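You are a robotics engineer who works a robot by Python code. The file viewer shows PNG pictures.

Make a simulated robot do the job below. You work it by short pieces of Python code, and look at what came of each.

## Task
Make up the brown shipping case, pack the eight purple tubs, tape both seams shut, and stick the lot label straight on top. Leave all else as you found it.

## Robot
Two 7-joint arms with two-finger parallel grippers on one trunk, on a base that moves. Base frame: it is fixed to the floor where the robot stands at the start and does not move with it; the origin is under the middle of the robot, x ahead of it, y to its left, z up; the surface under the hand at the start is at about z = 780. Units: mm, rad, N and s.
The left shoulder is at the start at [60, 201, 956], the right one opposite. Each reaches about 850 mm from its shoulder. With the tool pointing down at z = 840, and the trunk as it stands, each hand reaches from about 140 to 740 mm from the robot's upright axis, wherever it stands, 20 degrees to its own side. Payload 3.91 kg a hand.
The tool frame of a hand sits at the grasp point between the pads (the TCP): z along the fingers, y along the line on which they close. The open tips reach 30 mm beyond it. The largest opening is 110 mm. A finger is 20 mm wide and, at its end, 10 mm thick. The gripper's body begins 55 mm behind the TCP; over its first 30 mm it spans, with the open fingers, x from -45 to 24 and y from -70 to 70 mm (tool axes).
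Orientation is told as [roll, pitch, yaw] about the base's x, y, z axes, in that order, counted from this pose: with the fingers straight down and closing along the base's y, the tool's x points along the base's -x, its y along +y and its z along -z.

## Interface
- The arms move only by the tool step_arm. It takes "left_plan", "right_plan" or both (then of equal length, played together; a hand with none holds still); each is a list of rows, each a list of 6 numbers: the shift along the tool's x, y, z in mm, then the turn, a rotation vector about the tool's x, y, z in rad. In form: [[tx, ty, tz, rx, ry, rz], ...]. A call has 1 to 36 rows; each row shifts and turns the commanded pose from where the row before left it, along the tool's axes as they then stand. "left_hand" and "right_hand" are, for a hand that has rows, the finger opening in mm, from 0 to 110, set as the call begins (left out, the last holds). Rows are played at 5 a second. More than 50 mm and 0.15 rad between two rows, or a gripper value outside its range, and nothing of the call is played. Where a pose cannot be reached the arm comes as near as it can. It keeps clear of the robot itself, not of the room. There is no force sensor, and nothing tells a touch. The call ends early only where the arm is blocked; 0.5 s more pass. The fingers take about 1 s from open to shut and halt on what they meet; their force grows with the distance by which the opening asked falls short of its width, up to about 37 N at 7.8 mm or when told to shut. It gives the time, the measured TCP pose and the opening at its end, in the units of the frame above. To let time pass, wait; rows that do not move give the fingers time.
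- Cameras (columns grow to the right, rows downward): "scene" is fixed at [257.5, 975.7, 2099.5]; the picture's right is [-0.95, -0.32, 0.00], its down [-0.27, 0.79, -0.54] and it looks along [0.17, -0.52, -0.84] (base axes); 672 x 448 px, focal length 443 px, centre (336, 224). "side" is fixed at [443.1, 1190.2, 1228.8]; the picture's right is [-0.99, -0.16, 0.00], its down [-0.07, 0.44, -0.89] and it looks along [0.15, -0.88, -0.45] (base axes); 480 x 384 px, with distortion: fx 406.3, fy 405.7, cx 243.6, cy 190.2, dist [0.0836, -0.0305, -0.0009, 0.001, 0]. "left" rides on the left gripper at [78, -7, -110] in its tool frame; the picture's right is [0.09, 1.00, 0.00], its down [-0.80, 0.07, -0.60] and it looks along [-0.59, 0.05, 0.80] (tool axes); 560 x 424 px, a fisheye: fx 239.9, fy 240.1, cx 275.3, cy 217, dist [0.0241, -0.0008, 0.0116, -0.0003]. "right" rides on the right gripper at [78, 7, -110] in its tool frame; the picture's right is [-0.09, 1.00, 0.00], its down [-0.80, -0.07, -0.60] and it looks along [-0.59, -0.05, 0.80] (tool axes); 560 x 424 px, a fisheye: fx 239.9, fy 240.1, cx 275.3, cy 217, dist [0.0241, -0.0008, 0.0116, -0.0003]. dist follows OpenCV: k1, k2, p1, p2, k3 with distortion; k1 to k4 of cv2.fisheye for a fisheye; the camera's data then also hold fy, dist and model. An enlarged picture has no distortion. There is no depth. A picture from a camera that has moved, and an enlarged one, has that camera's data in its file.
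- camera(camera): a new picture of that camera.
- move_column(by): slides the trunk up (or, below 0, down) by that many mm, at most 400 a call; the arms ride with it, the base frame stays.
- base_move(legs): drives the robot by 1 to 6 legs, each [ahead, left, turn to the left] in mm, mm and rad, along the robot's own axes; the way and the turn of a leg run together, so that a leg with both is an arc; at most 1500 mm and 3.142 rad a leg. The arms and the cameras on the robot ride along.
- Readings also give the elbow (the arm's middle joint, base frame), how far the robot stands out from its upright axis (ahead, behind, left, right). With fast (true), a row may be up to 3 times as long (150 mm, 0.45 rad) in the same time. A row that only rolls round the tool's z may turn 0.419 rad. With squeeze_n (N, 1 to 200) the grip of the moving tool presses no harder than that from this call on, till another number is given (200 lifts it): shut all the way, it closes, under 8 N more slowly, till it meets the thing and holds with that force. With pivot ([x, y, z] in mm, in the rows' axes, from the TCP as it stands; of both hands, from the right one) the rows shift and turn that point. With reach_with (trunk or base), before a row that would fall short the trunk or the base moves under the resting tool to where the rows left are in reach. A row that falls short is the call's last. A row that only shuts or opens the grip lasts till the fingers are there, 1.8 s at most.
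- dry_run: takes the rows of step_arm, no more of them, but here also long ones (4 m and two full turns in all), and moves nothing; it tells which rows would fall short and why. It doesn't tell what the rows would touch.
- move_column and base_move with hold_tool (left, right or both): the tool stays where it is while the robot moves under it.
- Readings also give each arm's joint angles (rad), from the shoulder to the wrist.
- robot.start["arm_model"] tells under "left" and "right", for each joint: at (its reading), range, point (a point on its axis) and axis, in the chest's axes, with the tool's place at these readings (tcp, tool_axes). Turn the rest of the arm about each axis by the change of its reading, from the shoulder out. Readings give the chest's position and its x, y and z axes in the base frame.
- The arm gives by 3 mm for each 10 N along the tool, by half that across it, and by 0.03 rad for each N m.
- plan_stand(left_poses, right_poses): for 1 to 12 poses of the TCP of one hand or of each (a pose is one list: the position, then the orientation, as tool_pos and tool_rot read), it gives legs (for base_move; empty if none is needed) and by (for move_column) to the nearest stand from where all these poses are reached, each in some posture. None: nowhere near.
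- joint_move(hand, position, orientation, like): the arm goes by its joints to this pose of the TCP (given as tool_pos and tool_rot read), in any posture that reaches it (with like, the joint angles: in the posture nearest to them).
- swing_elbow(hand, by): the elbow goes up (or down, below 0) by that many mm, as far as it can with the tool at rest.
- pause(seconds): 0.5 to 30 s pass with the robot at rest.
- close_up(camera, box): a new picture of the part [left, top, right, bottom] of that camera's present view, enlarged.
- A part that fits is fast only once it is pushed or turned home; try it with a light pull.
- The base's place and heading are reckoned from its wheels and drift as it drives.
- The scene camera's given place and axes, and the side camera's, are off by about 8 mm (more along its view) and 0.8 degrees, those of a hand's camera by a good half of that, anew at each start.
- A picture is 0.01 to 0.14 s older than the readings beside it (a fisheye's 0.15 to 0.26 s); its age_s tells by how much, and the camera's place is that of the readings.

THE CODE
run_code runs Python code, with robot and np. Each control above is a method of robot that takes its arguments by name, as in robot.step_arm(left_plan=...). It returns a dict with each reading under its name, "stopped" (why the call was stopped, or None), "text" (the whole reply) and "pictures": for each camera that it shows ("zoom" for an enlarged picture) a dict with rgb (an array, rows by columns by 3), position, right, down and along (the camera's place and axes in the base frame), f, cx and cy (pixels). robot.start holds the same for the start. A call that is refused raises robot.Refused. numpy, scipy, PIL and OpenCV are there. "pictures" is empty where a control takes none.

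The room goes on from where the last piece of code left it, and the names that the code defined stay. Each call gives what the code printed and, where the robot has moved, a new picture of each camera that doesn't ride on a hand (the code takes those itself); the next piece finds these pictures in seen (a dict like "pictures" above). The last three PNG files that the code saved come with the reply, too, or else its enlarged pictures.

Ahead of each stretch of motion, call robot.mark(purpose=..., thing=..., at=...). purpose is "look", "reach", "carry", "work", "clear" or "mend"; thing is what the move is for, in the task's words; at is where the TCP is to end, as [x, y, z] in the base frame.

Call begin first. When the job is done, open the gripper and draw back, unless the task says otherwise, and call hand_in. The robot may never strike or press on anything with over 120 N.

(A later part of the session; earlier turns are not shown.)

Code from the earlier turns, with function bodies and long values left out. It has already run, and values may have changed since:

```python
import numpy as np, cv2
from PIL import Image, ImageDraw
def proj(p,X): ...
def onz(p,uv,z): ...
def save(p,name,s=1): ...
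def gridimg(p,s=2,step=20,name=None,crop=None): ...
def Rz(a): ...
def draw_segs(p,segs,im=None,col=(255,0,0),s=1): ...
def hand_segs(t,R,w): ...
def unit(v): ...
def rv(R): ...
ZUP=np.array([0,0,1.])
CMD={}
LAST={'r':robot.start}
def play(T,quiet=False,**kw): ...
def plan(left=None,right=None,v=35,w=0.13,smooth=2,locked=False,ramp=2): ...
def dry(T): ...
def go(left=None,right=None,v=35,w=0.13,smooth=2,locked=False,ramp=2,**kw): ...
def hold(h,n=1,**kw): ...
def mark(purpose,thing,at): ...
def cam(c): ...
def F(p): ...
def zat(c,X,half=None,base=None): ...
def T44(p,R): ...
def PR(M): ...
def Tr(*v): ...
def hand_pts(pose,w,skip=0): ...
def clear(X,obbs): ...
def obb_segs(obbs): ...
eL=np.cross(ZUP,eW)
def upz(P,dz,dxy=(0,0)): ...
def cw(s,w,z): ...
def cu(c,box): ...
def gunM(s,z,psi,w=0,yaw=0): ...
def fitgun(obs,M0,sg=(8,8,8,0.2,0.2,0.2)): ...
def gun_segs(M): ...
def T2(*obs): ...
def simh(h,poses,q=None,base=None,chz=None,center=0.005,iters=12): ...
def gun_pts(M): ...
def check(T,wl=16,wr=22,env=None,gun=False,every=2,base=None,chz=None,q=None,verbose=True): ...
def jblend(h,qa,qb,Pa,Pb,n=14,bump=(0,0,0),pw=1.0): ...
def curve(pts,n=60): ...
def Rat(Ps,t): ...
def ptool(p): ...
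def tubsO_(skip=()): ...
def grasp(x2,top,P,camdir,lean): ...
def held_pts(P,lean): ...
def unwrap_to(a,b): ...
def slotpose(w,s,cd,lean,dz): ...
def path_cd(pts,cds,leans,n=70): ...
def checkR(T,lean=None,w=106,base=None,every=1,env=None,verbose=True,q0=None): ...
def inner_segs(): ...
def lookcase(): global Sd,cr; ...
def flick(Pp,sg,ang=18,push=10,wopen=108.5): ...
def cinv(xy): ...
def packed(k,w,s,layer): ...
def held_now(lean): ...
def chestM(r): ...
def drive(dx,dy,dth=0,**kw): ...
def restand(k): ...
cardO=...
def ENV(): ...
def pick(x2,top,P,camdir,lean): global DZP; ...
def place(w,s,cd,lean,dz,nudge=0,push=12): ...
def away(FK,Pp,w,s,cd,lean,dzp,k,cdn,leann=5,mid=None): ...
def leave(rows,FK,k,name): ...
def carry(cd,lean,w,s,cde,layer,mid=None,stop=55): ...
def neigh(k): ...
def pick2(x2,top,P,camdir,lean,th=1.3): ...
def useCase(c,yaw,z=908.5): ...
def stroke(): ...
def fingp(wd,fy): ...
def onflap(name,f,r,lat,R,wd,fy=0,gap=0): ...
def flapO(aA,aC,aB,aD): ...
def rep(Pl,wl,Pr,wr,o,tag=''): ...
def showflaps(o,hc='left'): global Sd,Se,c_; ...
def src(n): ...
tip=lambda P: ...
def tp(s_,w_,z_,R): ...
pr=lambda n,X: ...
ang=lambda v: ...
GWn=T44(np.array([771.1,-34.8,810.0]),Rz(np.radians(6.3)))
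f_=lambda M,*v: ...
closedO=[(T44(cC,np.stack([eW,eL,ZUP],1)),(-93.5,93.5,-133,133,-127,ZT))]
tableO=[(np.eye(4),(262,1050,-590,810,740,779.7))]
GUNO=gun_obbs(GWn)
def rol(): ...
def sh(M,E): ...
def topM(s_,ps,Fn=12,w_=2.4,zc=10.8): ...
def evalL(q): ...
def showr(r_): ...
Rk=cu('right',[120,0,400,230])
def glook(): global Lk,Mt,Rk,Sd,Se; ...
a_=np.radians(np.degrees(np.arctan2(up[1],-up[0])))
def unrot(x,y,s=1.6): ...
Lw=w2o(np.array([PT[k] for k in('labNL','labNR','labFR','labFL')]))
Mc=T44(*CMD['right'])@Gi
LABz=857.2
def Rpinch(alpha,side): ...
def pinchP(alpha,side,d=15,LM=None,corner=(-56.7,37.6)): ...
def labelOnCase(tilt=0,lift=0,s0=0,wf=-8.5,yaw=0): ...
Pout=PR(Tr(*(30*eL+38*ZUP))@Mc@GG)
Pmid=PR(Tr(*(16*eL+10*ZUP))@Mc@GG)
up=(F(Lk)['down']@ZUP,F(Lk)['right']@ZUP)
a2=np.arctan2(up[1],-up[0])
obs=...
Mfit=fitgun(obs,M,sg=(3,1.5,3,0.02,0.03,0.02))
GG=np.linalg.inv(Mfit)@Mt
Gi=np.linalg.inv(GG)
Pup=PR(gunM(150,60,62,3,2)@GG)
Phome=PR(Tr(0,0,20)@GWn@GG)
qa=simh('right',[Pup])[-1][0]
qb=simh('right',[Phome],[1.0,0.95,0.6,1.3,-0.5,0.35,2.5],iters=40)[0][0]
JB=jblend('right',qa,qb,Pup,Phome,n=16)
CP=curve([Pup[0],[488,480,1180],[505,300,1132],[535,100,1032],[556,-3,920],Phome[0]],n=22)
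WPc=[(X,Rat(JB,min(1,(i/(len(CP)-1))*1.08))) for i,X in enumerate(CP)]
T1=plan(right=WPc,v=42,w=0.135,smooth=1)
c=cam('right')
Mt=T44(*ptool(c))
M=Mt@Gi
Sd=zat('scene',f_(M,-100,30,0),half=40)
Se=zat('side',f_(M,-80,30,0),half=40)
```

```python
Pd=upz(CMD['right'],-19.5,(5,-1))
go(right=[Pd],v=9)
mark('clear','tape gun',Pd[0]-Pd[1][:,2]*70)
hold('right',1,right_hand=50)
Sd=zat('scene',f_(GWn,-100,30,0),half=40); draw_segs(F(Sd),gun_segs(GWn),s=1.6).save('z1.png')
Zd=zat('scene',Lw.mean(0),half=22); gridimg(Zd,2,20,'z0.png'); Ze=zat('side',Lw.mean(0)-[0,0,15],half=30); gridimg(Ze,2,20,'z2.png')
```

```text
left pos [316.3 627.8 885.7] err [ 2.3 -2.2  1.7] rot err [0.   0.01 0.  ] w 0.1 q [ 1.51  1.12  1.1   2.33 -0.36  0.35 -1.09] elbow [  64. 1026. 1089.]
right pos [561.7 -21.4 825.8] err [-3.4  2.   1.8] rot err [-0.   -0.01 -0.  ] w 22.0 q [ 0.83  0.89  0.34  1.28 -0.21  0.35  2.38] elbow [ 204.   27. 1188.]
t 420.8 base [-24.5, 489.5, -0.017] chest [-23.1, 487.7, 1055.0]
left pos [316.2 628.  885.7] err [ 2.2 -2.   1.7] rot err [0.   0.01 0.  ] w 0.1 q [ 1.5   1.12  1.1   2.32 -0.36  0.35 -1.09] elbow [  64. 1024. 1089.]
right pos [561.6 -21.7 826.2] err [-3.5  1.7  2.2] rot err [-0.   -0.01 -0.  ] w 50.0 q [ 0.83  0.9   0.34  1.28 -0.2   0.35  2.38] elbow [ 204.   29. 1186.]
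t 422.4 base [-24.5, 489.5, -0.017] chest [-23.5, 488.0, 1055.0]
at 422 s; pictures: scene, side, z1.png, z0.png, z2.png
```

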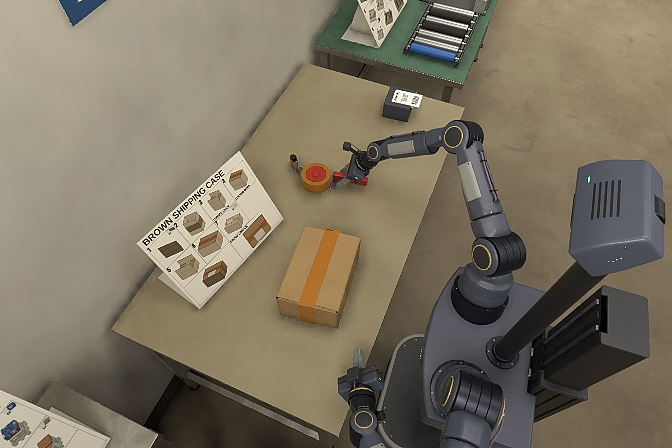

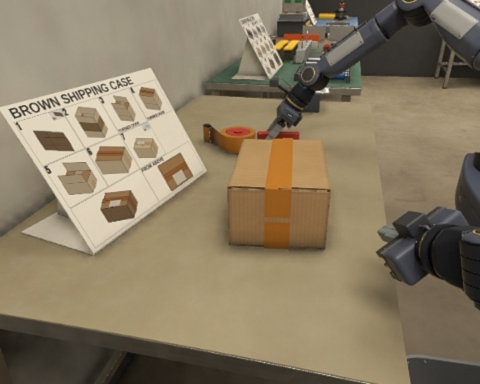

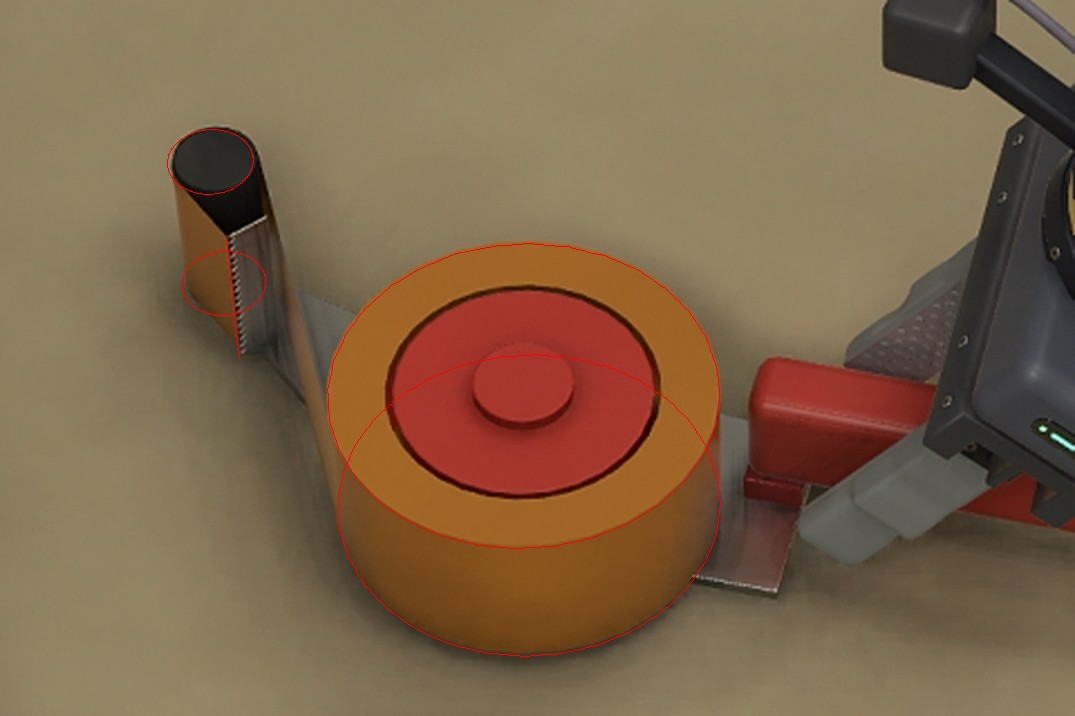

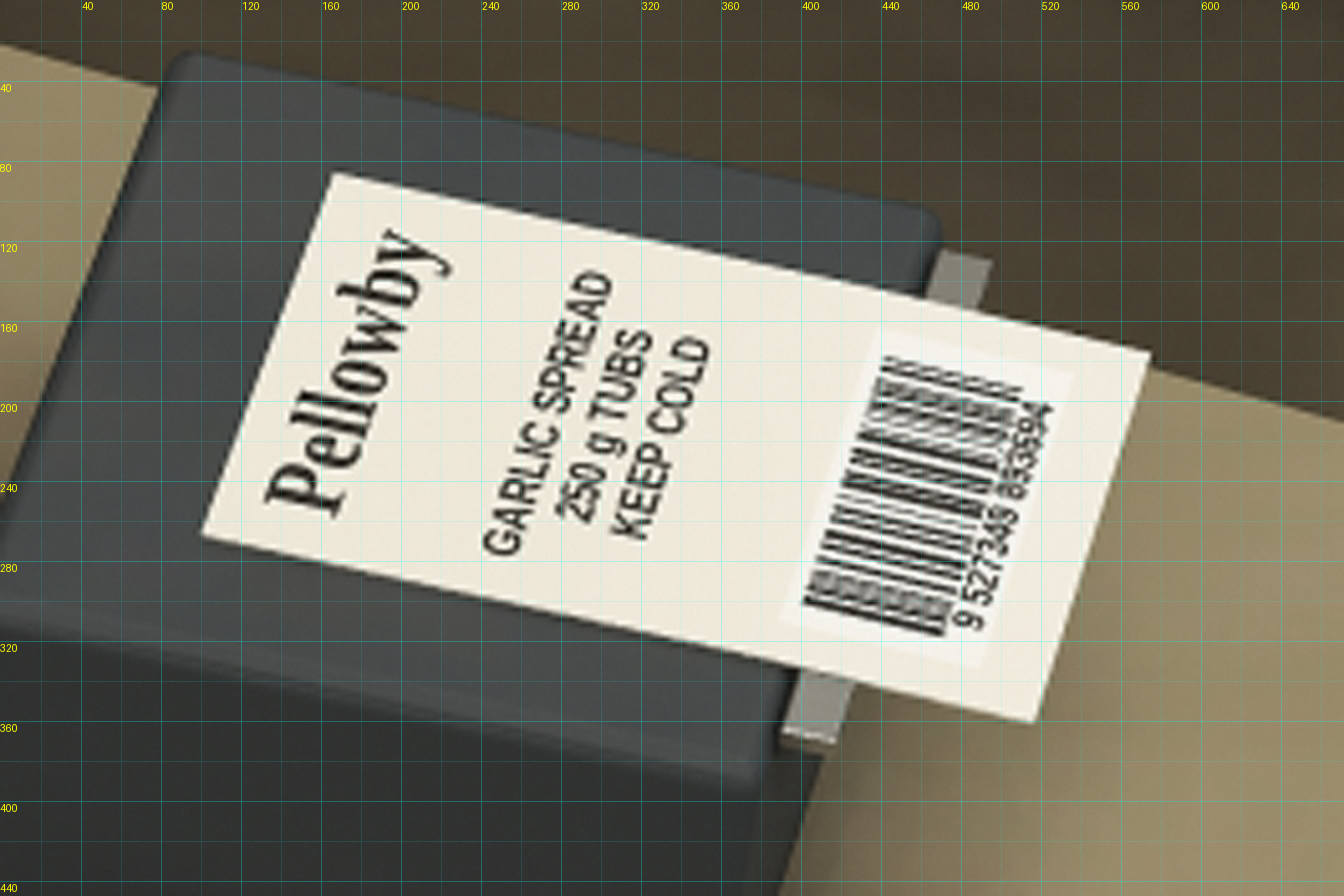

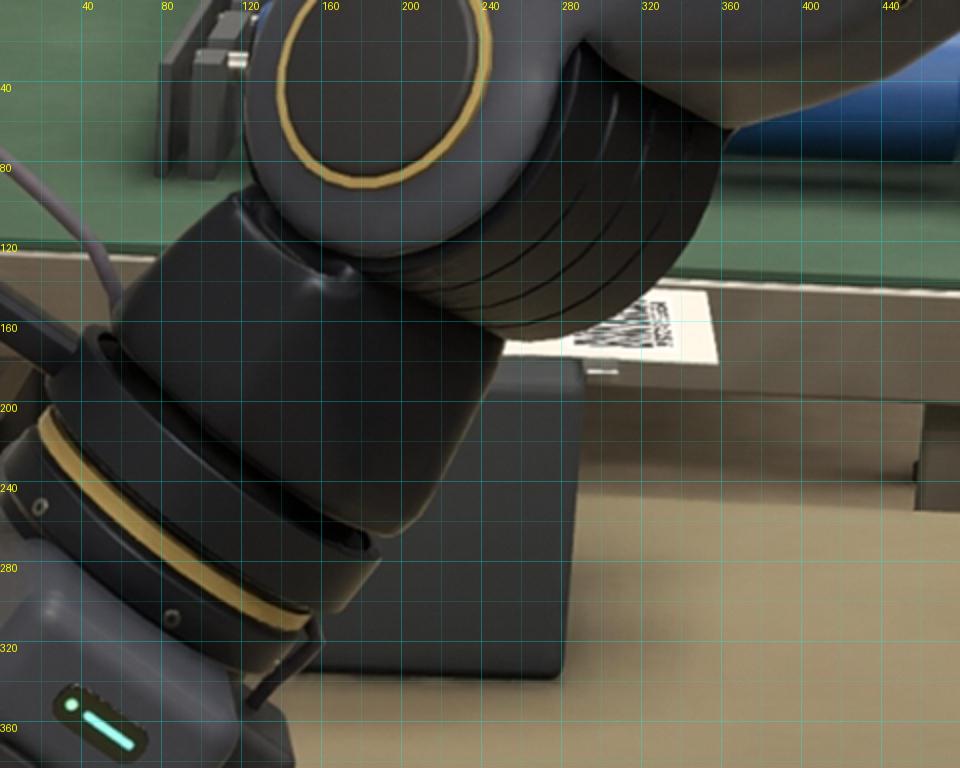

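```python
fz=lambda uv,z=LABz:onz(F(Zd),uv,z)
LC=np.array([fz(uv) for uv in((516.5,360.5),(575,175.5),(166,85.5),(100,266.5))]); print(LC.round(1))
print('tri',T2((Zd,(516.5,360.5)),(Ze,(358,181))),T2((Zd,(575,175.5)),(Ze,(353,145))))
print('plate',[fz(uv,856.5).round(1) for uv in((417,369),(391,365),(495,130),(470,124))])
print('box top',[fz(uv,856).round(1) for uv in((378,392),(471,103),(90,23))])
ex=unit(LC[3]-LC[0]+LC[2]-LC[1]); print(np.degrees(np.arctan2(ex[1],ex[0])),np.linalg.norm(LC[3]-LC[0]),np.linalg.norm(LC[1]-LC[0]))
LM0=T44(LC.mean(0),Rz(np.arctan2(ex[1],ex[0])))
dispO=[(LM0,(-25,85,-56,56,-78,-1)),(LM0,(-33,-24,-50,50,-3,-0.7))]
draw_segs(F(Zd),obb_segs(dispO),s=1.5).save('z0.png'); draw_segs(F(Ze),obb_segs(dispO),s=1.5).save('z1.png')
```

```text
[[ 376.2 -425.1  857.2]
 [ 376.7 -500.6  857.2]
 [ 490.2 -500.4  857.2]
 [ 489.5 -425.   857.2]]
tri (array([ 376.51, -425.83,  856.59]), [0.2, 0.2]) (array([ 376.69, -500.66,  857.14]), [0.0, 0.0])
plate [array([ 400.5, -414.3,  856.5]), array([ 407.4, -413.6,  856.5]), array([ 401.2, -512.3,  856.5]), array([ 408.2, -512.5,  856.5])]
box top [array([ 408.4, -403.1,  856. ]), array([ 409.8, -521.5,  856. ]), array([ 516.4, -519.9,  856. ])]
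0.0889909224715804 113.26606195440057 75.52822806463803
at 422 s; pictures: z0.png, z1.png
```

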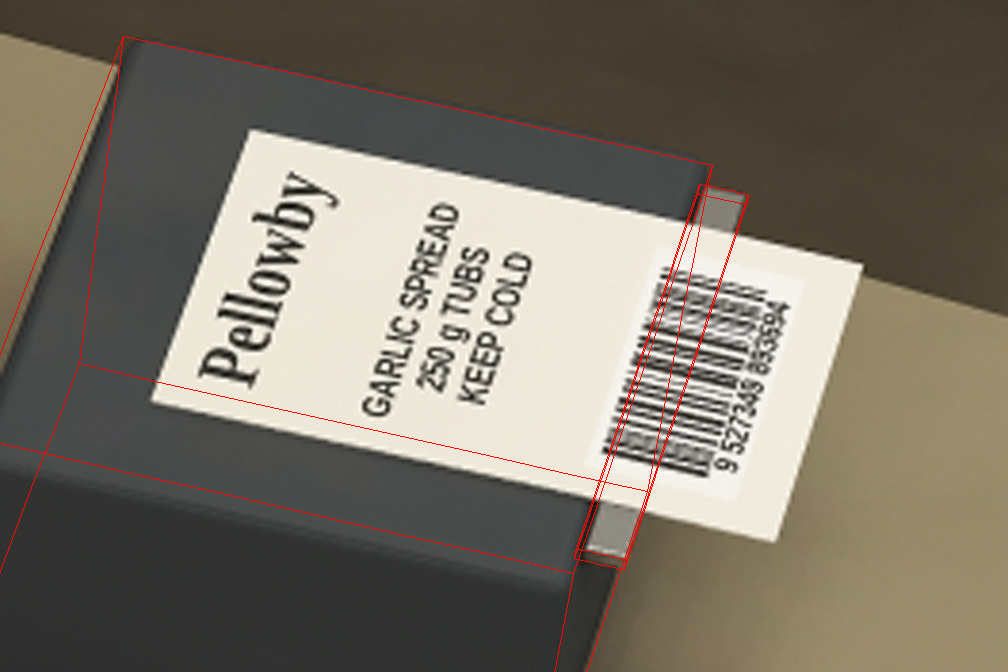

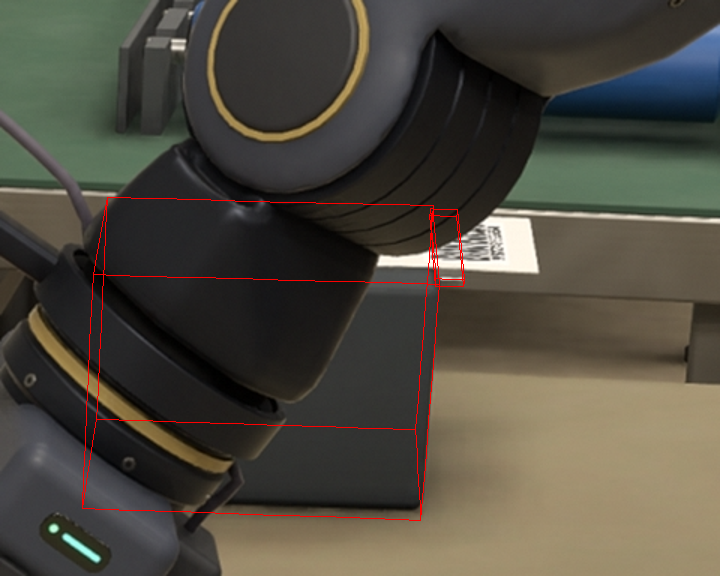

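```python
ALPHA=32
Pp=pinchP(ALPHA,1,d=16); Ppre=(Pp[0]-Pp[1][:,2]*42,Pp[1])
print(Pp[0].round(1),'clear',round(clear(hand_pts(Pp,24),dispO),1),round(clear(hand_pts(Pp,0),dispO),1),round(clear(hand_pts(Pp,24),tableO),1))
Pw=(CMD['right'][0]-CMD['right'][1][:,2]*75+[0,0,12],CMD['right'][1])
qa=simh('right',[Pw])[0][0]; qb=simh('right',[Ppre],[1.29,1.25,0.3,0.73,-0.56,-0.67,1.6],iters=40)[0][0]; print(qa.round(2),qb.round(2))
JB=jblend('right',qa,qb,Pw,Ppre,n=12,bump=(0,0,25))
T1=plan(right=JB,v=42,w=0.135,smooth=1); print(len(T1['right']))
O_=check(T1,0,40,env=closedO+tableO+GUNO+dispO,every=1)
for P_ in T1['right'][:8]:
    cp=P_[0]+P_[1]@[78,7,-110]; out=[]
    for X in(cw(-135,0,0),cw(-135,0,-55)):
        d=P_[1].T@unit(X-cp); out.append(round(np.degrees(np.arccos(d@unit([-0.59,-0.05,0.8])))))
    print(P_[0].round(),out)
```

```text
[ 370.1 -412.7  857.2] clear 10.6 5.7 17.5
[ 0.9   0.69  0.38  1.42 -0.16  0.43  2.35] [ 1.33  1.14  0.32  1.01 -0.4  -0.83  1.43]
16
0 L env 57 R env 8 arms 279 hands 588 armenv 92 30 r [ 0.83  0.88  0.33  1.28 -0.18  0.38  2.36]
1 L env 57 R env 8 arms 279 hands 587 armenv 92 54 r [ 0.85  0.8   0.34  1.34 -0.16  0.39  2.35]
2 L env 57 R env 33 arms 279 hands 595 armenv 92 86 r [ 0.89  0.7   0.36  1.4  -0.13  0.4   2.31]
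3 L env 57 R env 33 arms 279 hands 622 armenv 92 87 r [ 0.93  0.71  0.36  1.38 -0.15  0.31  2.24]
4 L env 57 R env 58 arms 279 hands 649 armenv 92 90 r [ 0.97  0.74  0.35  1.35 -0.17  0.21  2.16]
5 L env 57 R env 72 arms 279 hands 656 armenv 92 99 r [ 1.    0.77  0.35  1.31 -0.2   0.11  2.09]
6 L env 57 R env 69 arms 279 hands 662 armenv 92 113 r [ 1.04  0.8   0.35  1.29 -0.23  0.    2.03]
7 L env 57 R env 65 arms 279 hands 668 armenv 92 106 r [ 1.07  0.83  0.33  1.26 -0.27 -0.1   1.97]
8 L env 57 R env 62 arms 279 hands 675 armenv 92 98 r [ 1.1   0.86  0.31  1.23 -0.3  -0.21  1.92]
9 L env 57 R env 59 arms 279 hands 684 armenv 92 88 r [ 1.12  0.9   0.27  1.2  -0.32 -0.32  1.88]
10 L env 57 R env 53 arms 279 hands 694 armenv 92 78 r [ 1.13  0.94  0.22  1.17 -0.33 -0.44  1.83]
11 L env 57 R env 43 arms 279 hands 706 armenv 92 67 r [ 1.15  0.98  0.18  1.14 -0.33 -0.55  1.77]
12 L env 57 R env 34 arms 279 hands 719 armenv 92 56 r [ 1.16  1.02  0.13  1.1  -0.32 -0.66  1.71]
13 L env 57 R env 25 arms 279 hands 734 armenv 92 44 r [ 1.18  1.07  0.09  1.06 -0.31 -0.77  1.64]
14 L env 57 R env 20 arms 279 hands 744 armenv 92 36 r [ 1.2   1.1   0.07  1.03 -0.3  -0.84  1.6 ]
15 L env 57 R env 18 arms 279 hands 748 armenv 92 31 r [ 1.21  1.12  0.06  1.01 -0.29 -0.87  1.58]
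[558. -24. 836.] [76, 67]
[544. -25. 859.] [72, 63]
[525. -36. 893.] [69, 60]
[525. -73. 894.] [76, 68]
[ 523. -112.  892.] [85, 78]
[ 517. -150.  890.] [94, 87]
[ 508. -186.  888.] [104, 97]
[ 495. -220.  886.] [113, 106]
at 422 s; pictures: none, as the robot has not moved
```

```python
Pw=(CMD['right'][0]-CMD['right'][1][:,2]*88+[0,0,18],CMD['right'][1])
go(right=[Pw],v=35,ramp=1)
c=cam('right'); save(c,'z1.png',1.6)
uu,vv=proj(F(c),cw(-135,0,-55)); print(uu,vv); z=cu('right',[0,vv-55,110,vv+55]); save(z,'z0.png',1.5)
```

```text
left pos [316.1 628.  885.7] err [ 2.1 -2.   1.7] rot err [0.   0.01 0.  ] w 0.1 q [ 1.5   1.12  1.09  2.32 -0.36  0.35 -1.09] elbow [  64. 1024. 1089.]
right pos [509.7 -24.1 914.9] err [-5.1  2.8  0.8] rot err [-0.   -0.01 -0.  ] w 50.0 q [ 0.94  0.62  0.43  1.48 -0.18  0.43  2.37] elbow [ 143.   37. 1256.]
t 423.5 base [-24.5, 489.5, -0.017] chest [-23.1, 488.7, 1054.4]
38.33999731792994 206.64829485883766
at 424 s; pictures: scene, side, z1.png, z0.png
```

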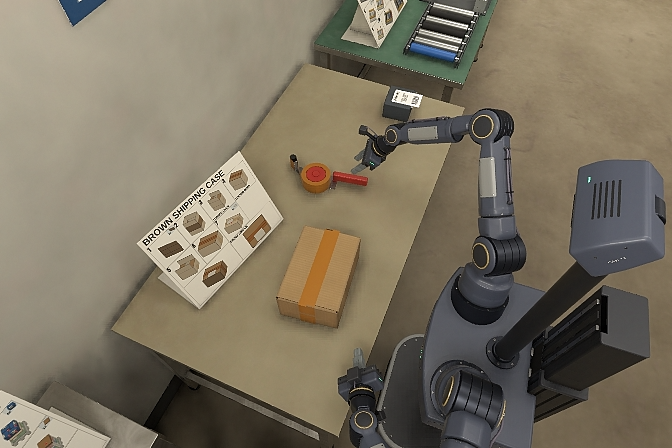

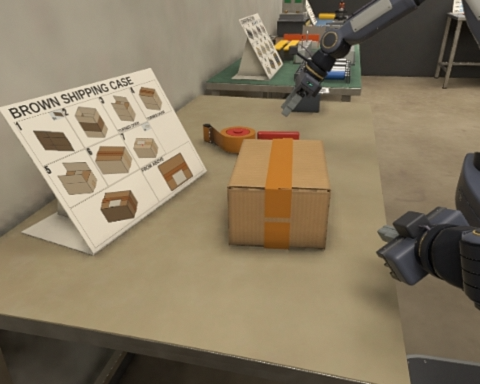

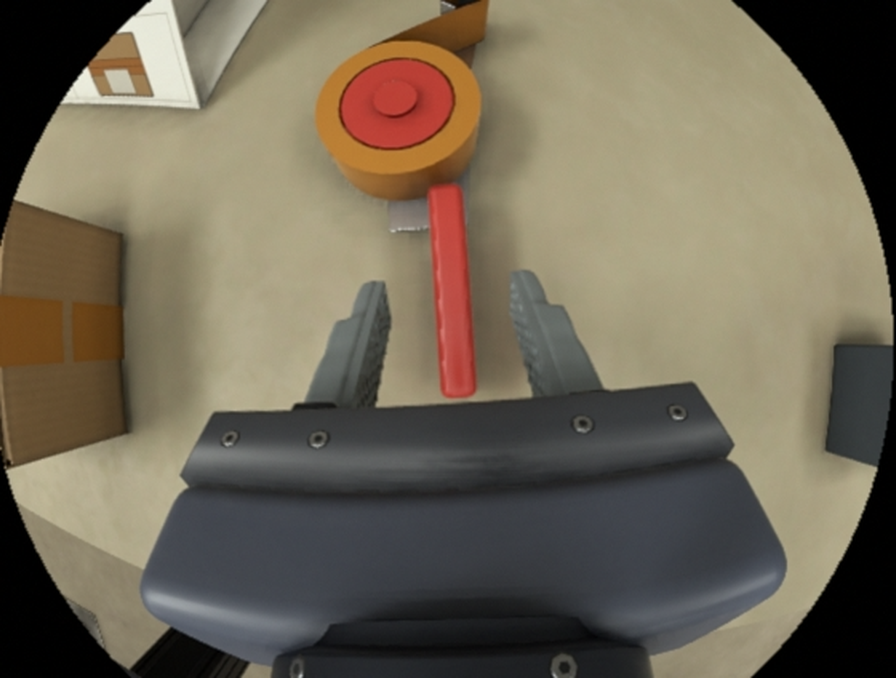

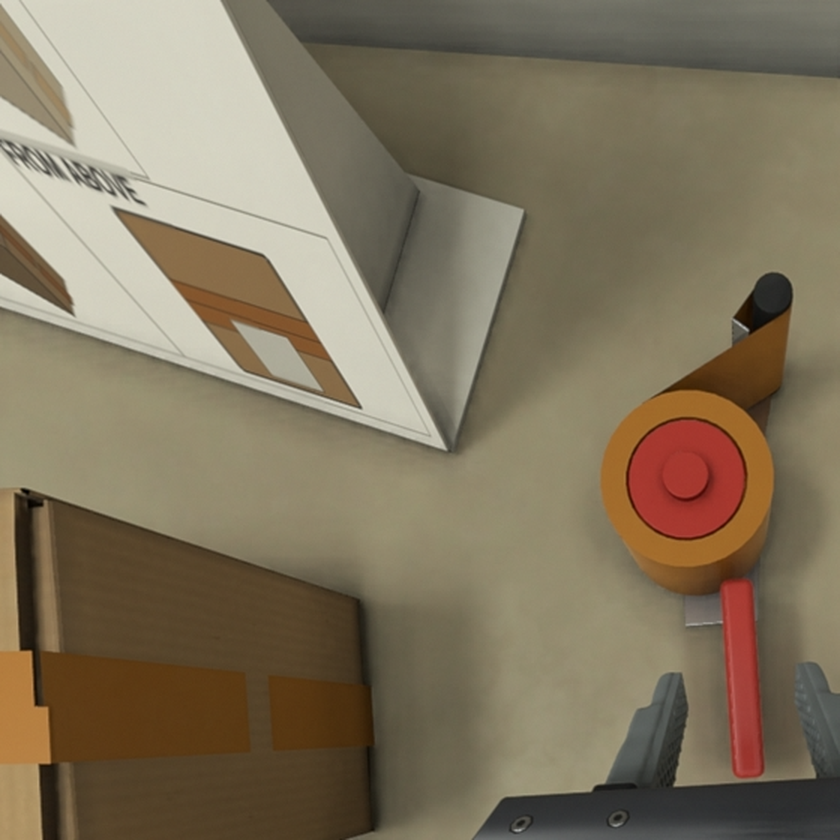

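```python
qa=np.array(LAST['r']['right_joint angles'])
Ppre=(Pp[0]-Pp[1][:,2]*42+[0,0,3],Pp[1])
JB=jblend('right',qa,qb,CMD['right'],Ppre,n=12,bump=(-25,0,18))
T1=plan(right=JB[1:],v=42,w=0.135,smooth=1); print(len(T1['right']),[round(clear(hand_pts(P_,40),closedO+tableO+GUNO+dispO)) for P_ in T1['right']])
dry(T1)
mark('reach','lot label',Pp[0])
play(T1,right_hand=26)
c=cam('right'); labsegs=lambda LM:[(f_(LM,*a),f_(LM,*b)) for a,b in(((-56.7,37.7,0),(56.7,37.7,0)),((56.7,37.7,0),(56.7,-37.7,0)),((56.7,-37.7,0),(-56.7,-37.7,0)),((-56.7,-37.7,0),(-56.7,37.7,0)))]
draw_segs(F(c),labsegs(LM0),s=1.6).save('z1.png')
Rk=cu('right',[200,110,360,270]); Rk['cam']='right'; draw_segs(F(Rk),labsegs(LM0),s=1.6).save('z0.png')
Zd=zat('scene',Pp[0],half=30); Mt=T44(*ptool(Rk)); draw_segs(F(Zd),hand_segs(*PR(Mt),26)[:48],s=1.6).save('z2.png')
```

```text
14 [53, 47, 61, 83, 77, 73, 68, 64, 57, 46, 37, 28, 23, 20]
14 rows; every row is in reach
left pos [316.2 627.5 885.8] err [ 2.2 -2.5  1.8] rot err [0.   0.01 0.  ] w 0.1 q [ 1.5   1.12  1.1   2.32 -0.36  0.35 -1.09] elbow [  64. 1024. 1089.]
right pos [ 343.3 -373.1  860.9] err [-4.5  4.   0.7] rot err [-0.   -0.01 -0.  ] w 25.8 q [ 1.21  1.1   0.05  1.06 -0.29 -0.9   1.58] elbow [ 133.  -31. 1102.]
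t 427.1 base [-24.5, 489.5, -0.017] chest [-24.9, 488.0, 1054.4]
at 427 s; pictures: scene, side, z1.png, z0.png, z2.png
```

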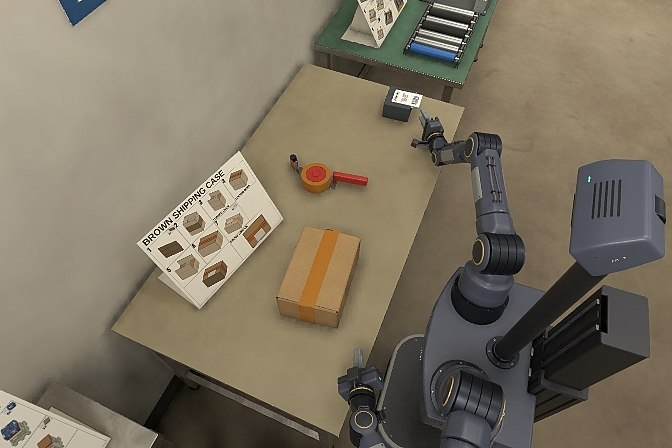

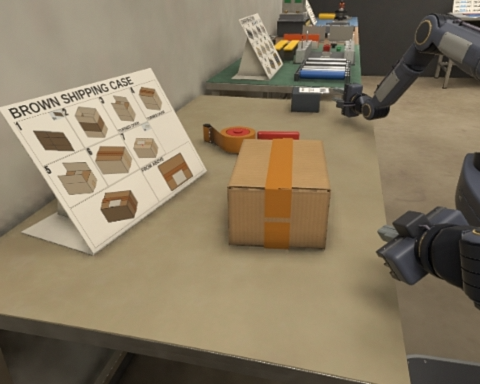

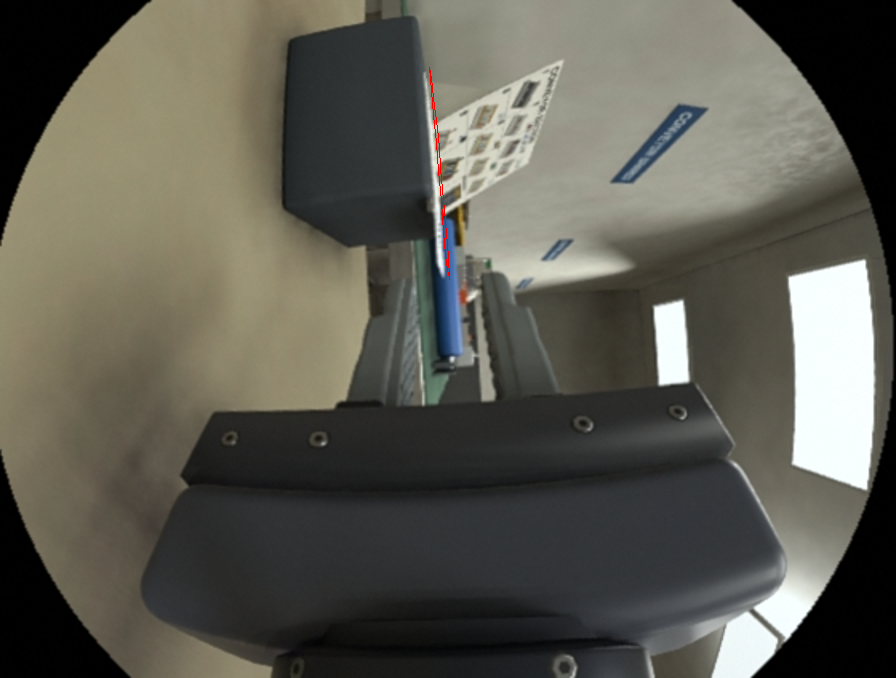

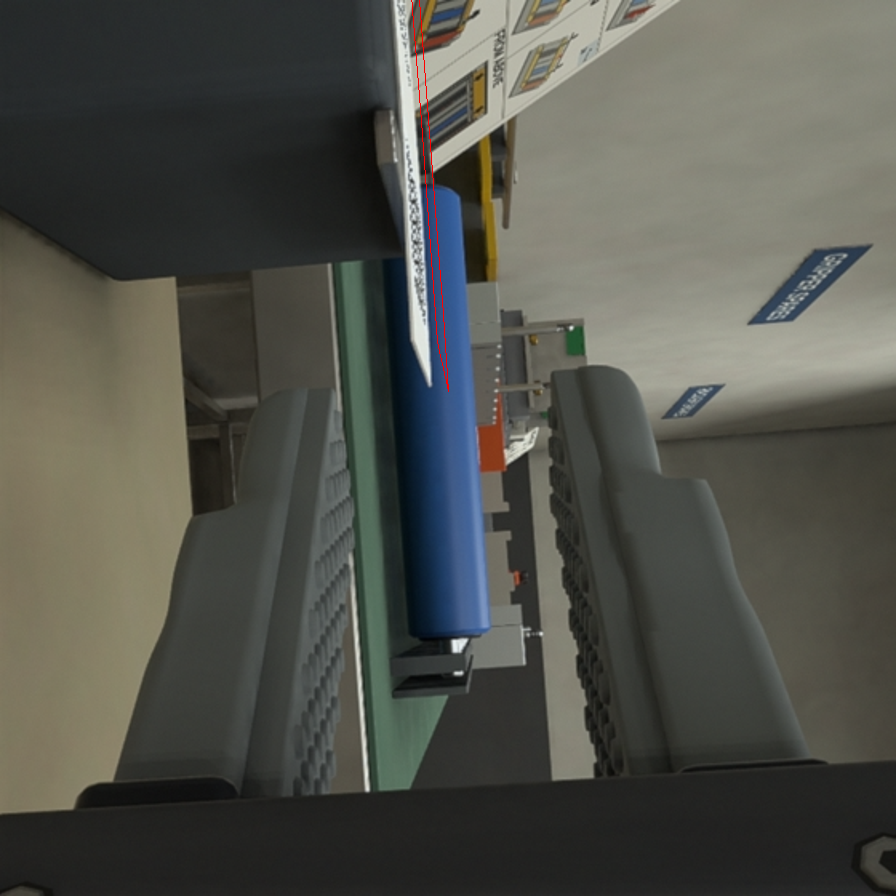

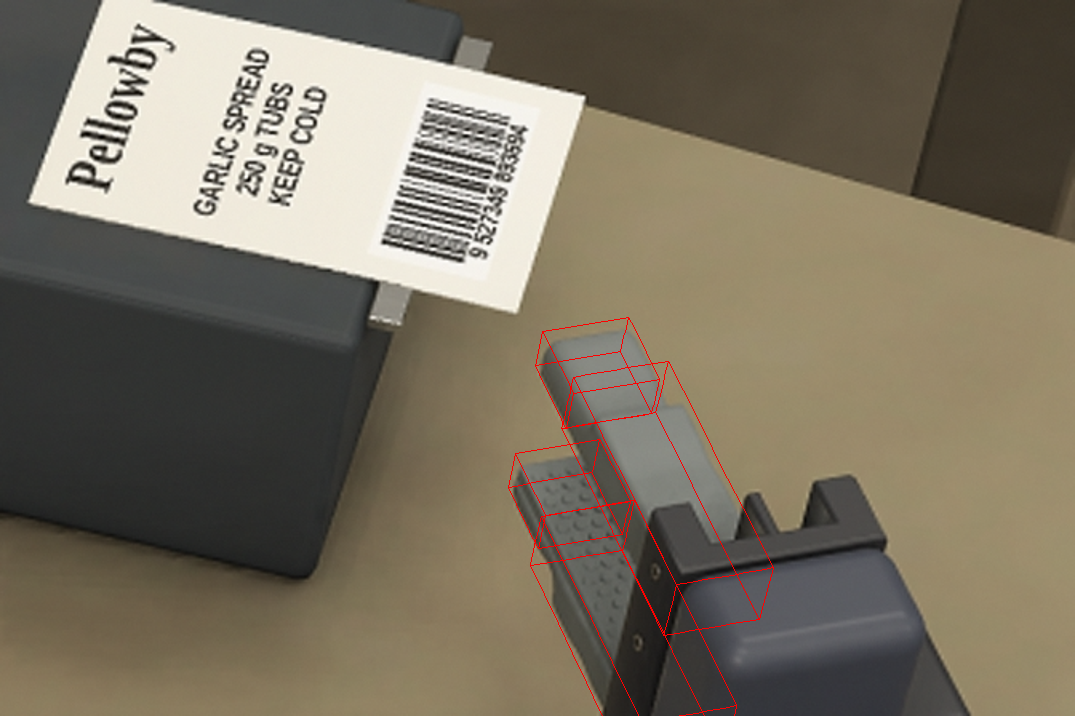

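```python
for nm,a,b in(('NL',(413,342),(517,313)),('NR',(431,385),(585,96))):
    X,e=T2((Rk,(a[0]/1.6,a[1]/1.6)),(Zd,(b[0]/1.6,b[1]/1.6))); print(nm,X.round(1),e,'in tool',(np.linalg.inv(Mt)@np.append(X,1))[:3].round(1))
for nm,a,b in(('upper tip pad corner +x',(553,372),(541,372)),('lower tip pad corner +x',(333,390),(517,466))):
    X,e=T2((Rk,(a[0]/1.6,a[1]/1.6)),(Zd,(b[0]/1.6,b[1]/1.6))); print(nm,X.round(1),e,'in tool',(np.linalg.inv(Mt)@np.append(X,1))[:3].round(1))
Ze=zat('side',[375,-415,857],half=25); draw_segs(F(Ze),hand_segs(*PR(Mt),26)[:48]+labsegs(LM0),s=2).save('z0.png')
print(Mt.round(3))
```

```text
NL [ 376.8 -429.1  853.4] [0.4, 0.4] in tool [-0.8 -4.6 64.5]
NR [ 377.8 -504.7  853.5] [0.8, 0.8] in tool [-39.9  -4.6 129.1]
upper tip pad corner +x [ 366.3 -391.6  871.9] [0.5, 0.5] in tool [10.3 13.9 27.1]
lower tip pad corner +x [ 366.6 -390.8  844.6] [0.1, 0.1] in tool [ 10.8 -13.3  26.5]
[[   0.85   -0.01    0.53  343.26]
 [   0.53    0.     -0.85 -374.02]
 [   0.      1.      0.    857.87]
 [   0.      0.      0.      1.  ]]
at 427 s; pictures: z0.png
```

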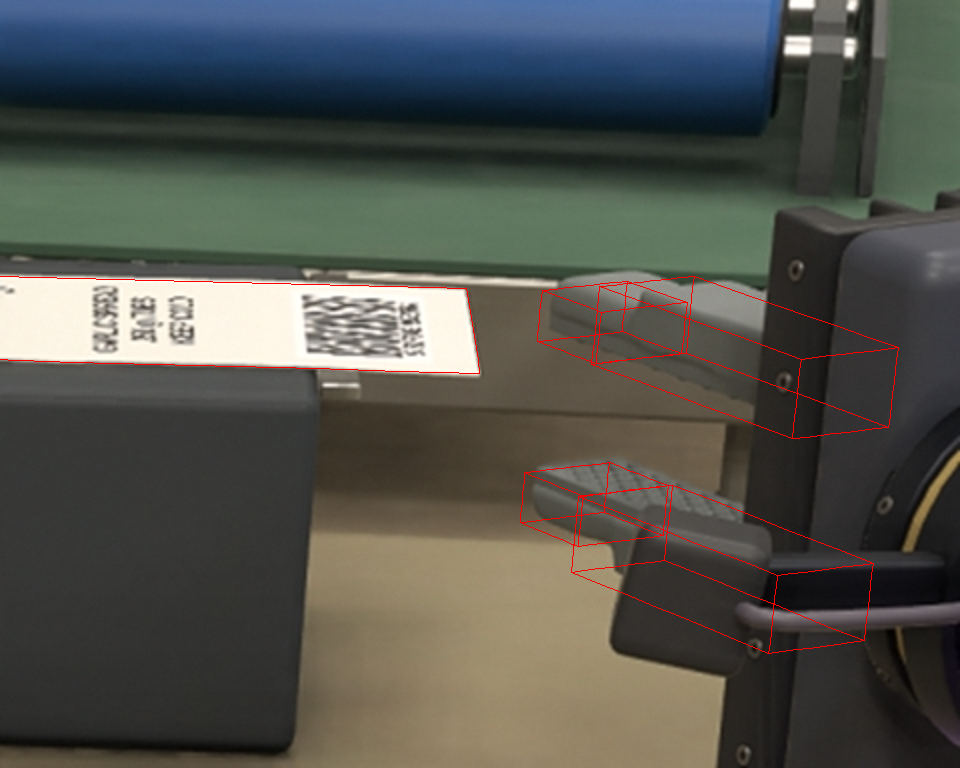

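```python
R_=CMD['right'][1]; P1=(CMD['right'][0]+R_@[0,-4.6,20],R_); P2=(CMD['right'][0]+R_@[-0.3,-4.8,52],R_)
go(right=[P1,P2],v=16,smooth=1)
Rk=cu('right',[200,110,360,270]); Rk['cam']='right'; gridimg(Rk,1.6,20,'z0.png')
Zd=zat('scene',Pp[0]+[15,-15,0],half=22); gridimg(Zd,1.6,20,'z2.png'); Mt=T44(*ptool(Rk))
Ze=zat('side',[385,-420,857],half=20); gridimg(Ze,2,20,'z1.png')
```

```text
left pos [316.3 627.5 885.8] err [ 2.3 -2.5  1.8] rot err [0.   0.01 0.  ] w 0.1 q [ 1.5   1.12  1.1   2.32 -0.36  0.35 -1.09] elbow [  64. 1024. 1089.]
right pos [ 371.8 -419.7  854.4] err [-3.3  1.6 -1. ] rot err [-0.   -0.01 -0.  ] w 25.8 q [ 1.18  1.25  0.05  0.69 -0.34 -0.69  1.65] elbow [ 148.  -29. 1053.]
t 428.8 base [-24.5, 489.5, -0.017] chest [-24.8, 487.9, 1054.4]
at 429 s; pictures: scene, side, z0.png, z2.png, z1.png
```

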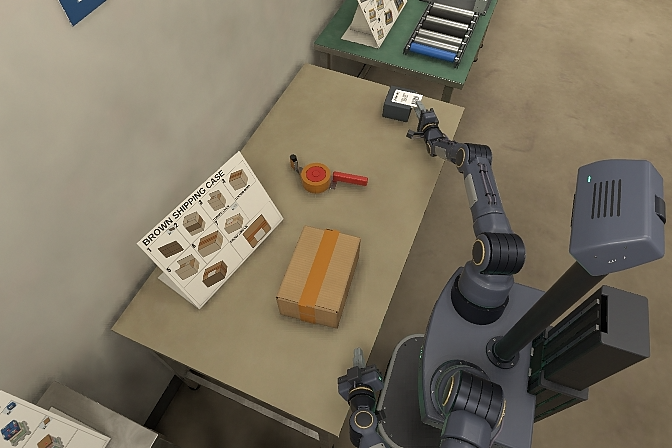

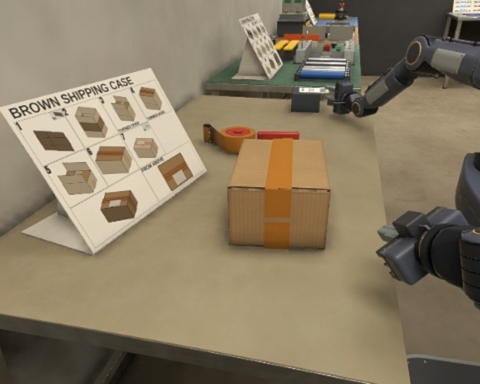

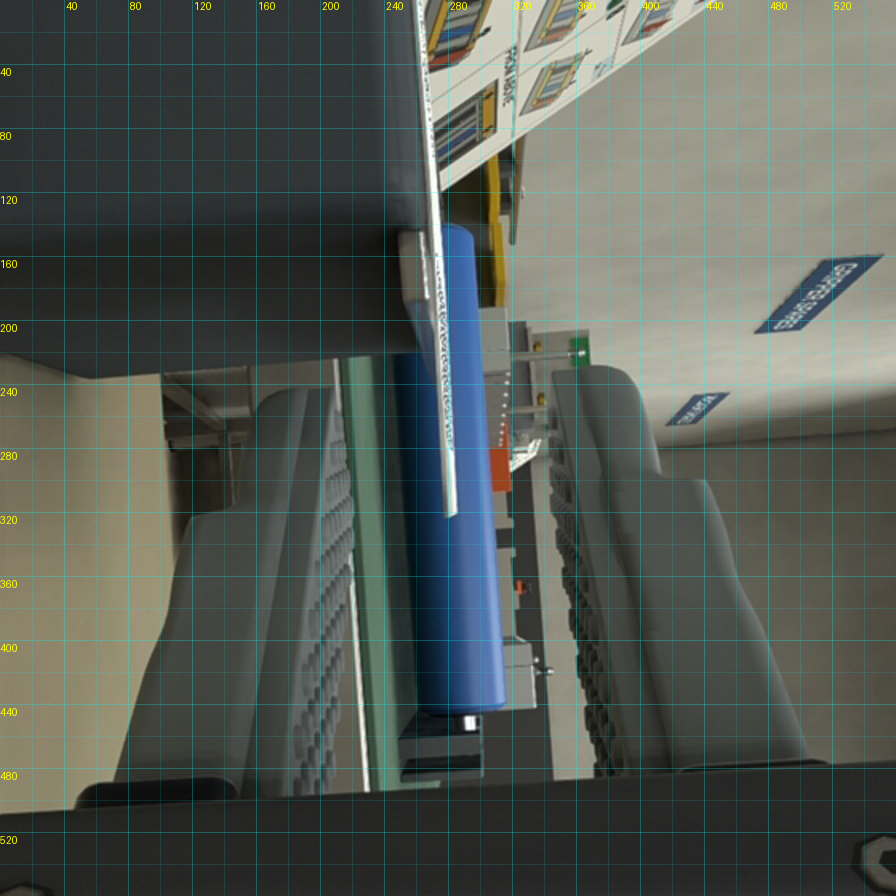

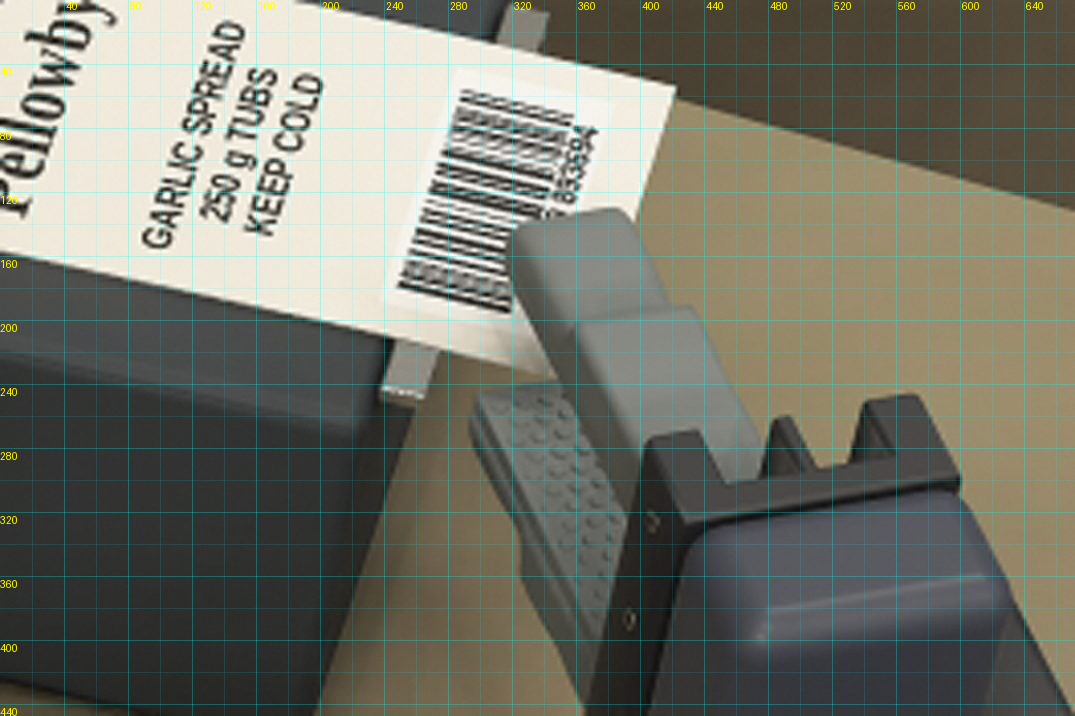

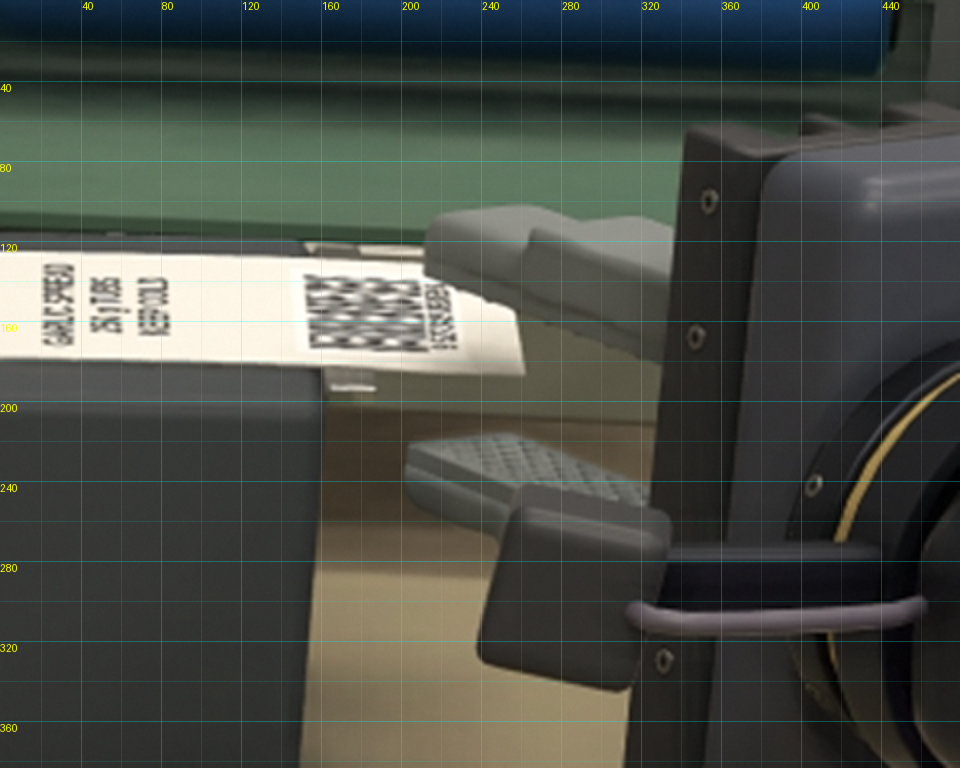

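```python
hold('right',1,right_hand=0,quiet=True)
Zd=zat('scene',LM0[:3,3],half=22); gridimg(Zd,1.6,20,'z2.png')
Pl=upz(CMD['right'],22,(-14,6))
mark('carry','lot label',cw(-66,-95,20))
go(right=[upz(CMD['right'],8,(-3,0)),Pl],v=12,smooth=1)
Rk=cu('right',[200,20,400,240]); Rk['cam']='right'; gridimg(Rk,1.6,20,'z0.png'); Mt=T44(*ptool(Rk))
Zd=zat('scene',LM0[:3,3]+[-20,10,15],half=28); gridimg(Zd,1.6,20,'z2.png')
Ze=zat('side',LM0[:3,3]+[-20,10,10],half=30); gridimg(Ze,2,20,'z1.png')
```

```text
left pos [316.2 627.5 885.8] err [ 2.2 -2.5  1.8] rot err [0.   0.01 0.  ] w 0.1 q [ 1.5   1.12  1.1   2.32 -0.36  0.35 -1.09] elbow [  64. 1024. 1089.]
right pos [ 356.9 -413.4  876.1] err [-4.2  1.9 -1.3] rot err [-0. -0. -0.] w 0.0 q [ 1.2   1.15  0.05  0.83 -0.33 -0.74  1.65] elbow [ 137.  -32. 1084.]
t 430.8 base [-24.5, 489.5, -0.017] chest [-24.9, 488.0, 1054.4]
at 431 s; pictures: scene, side, z0.png, z2.png, z1.png
```

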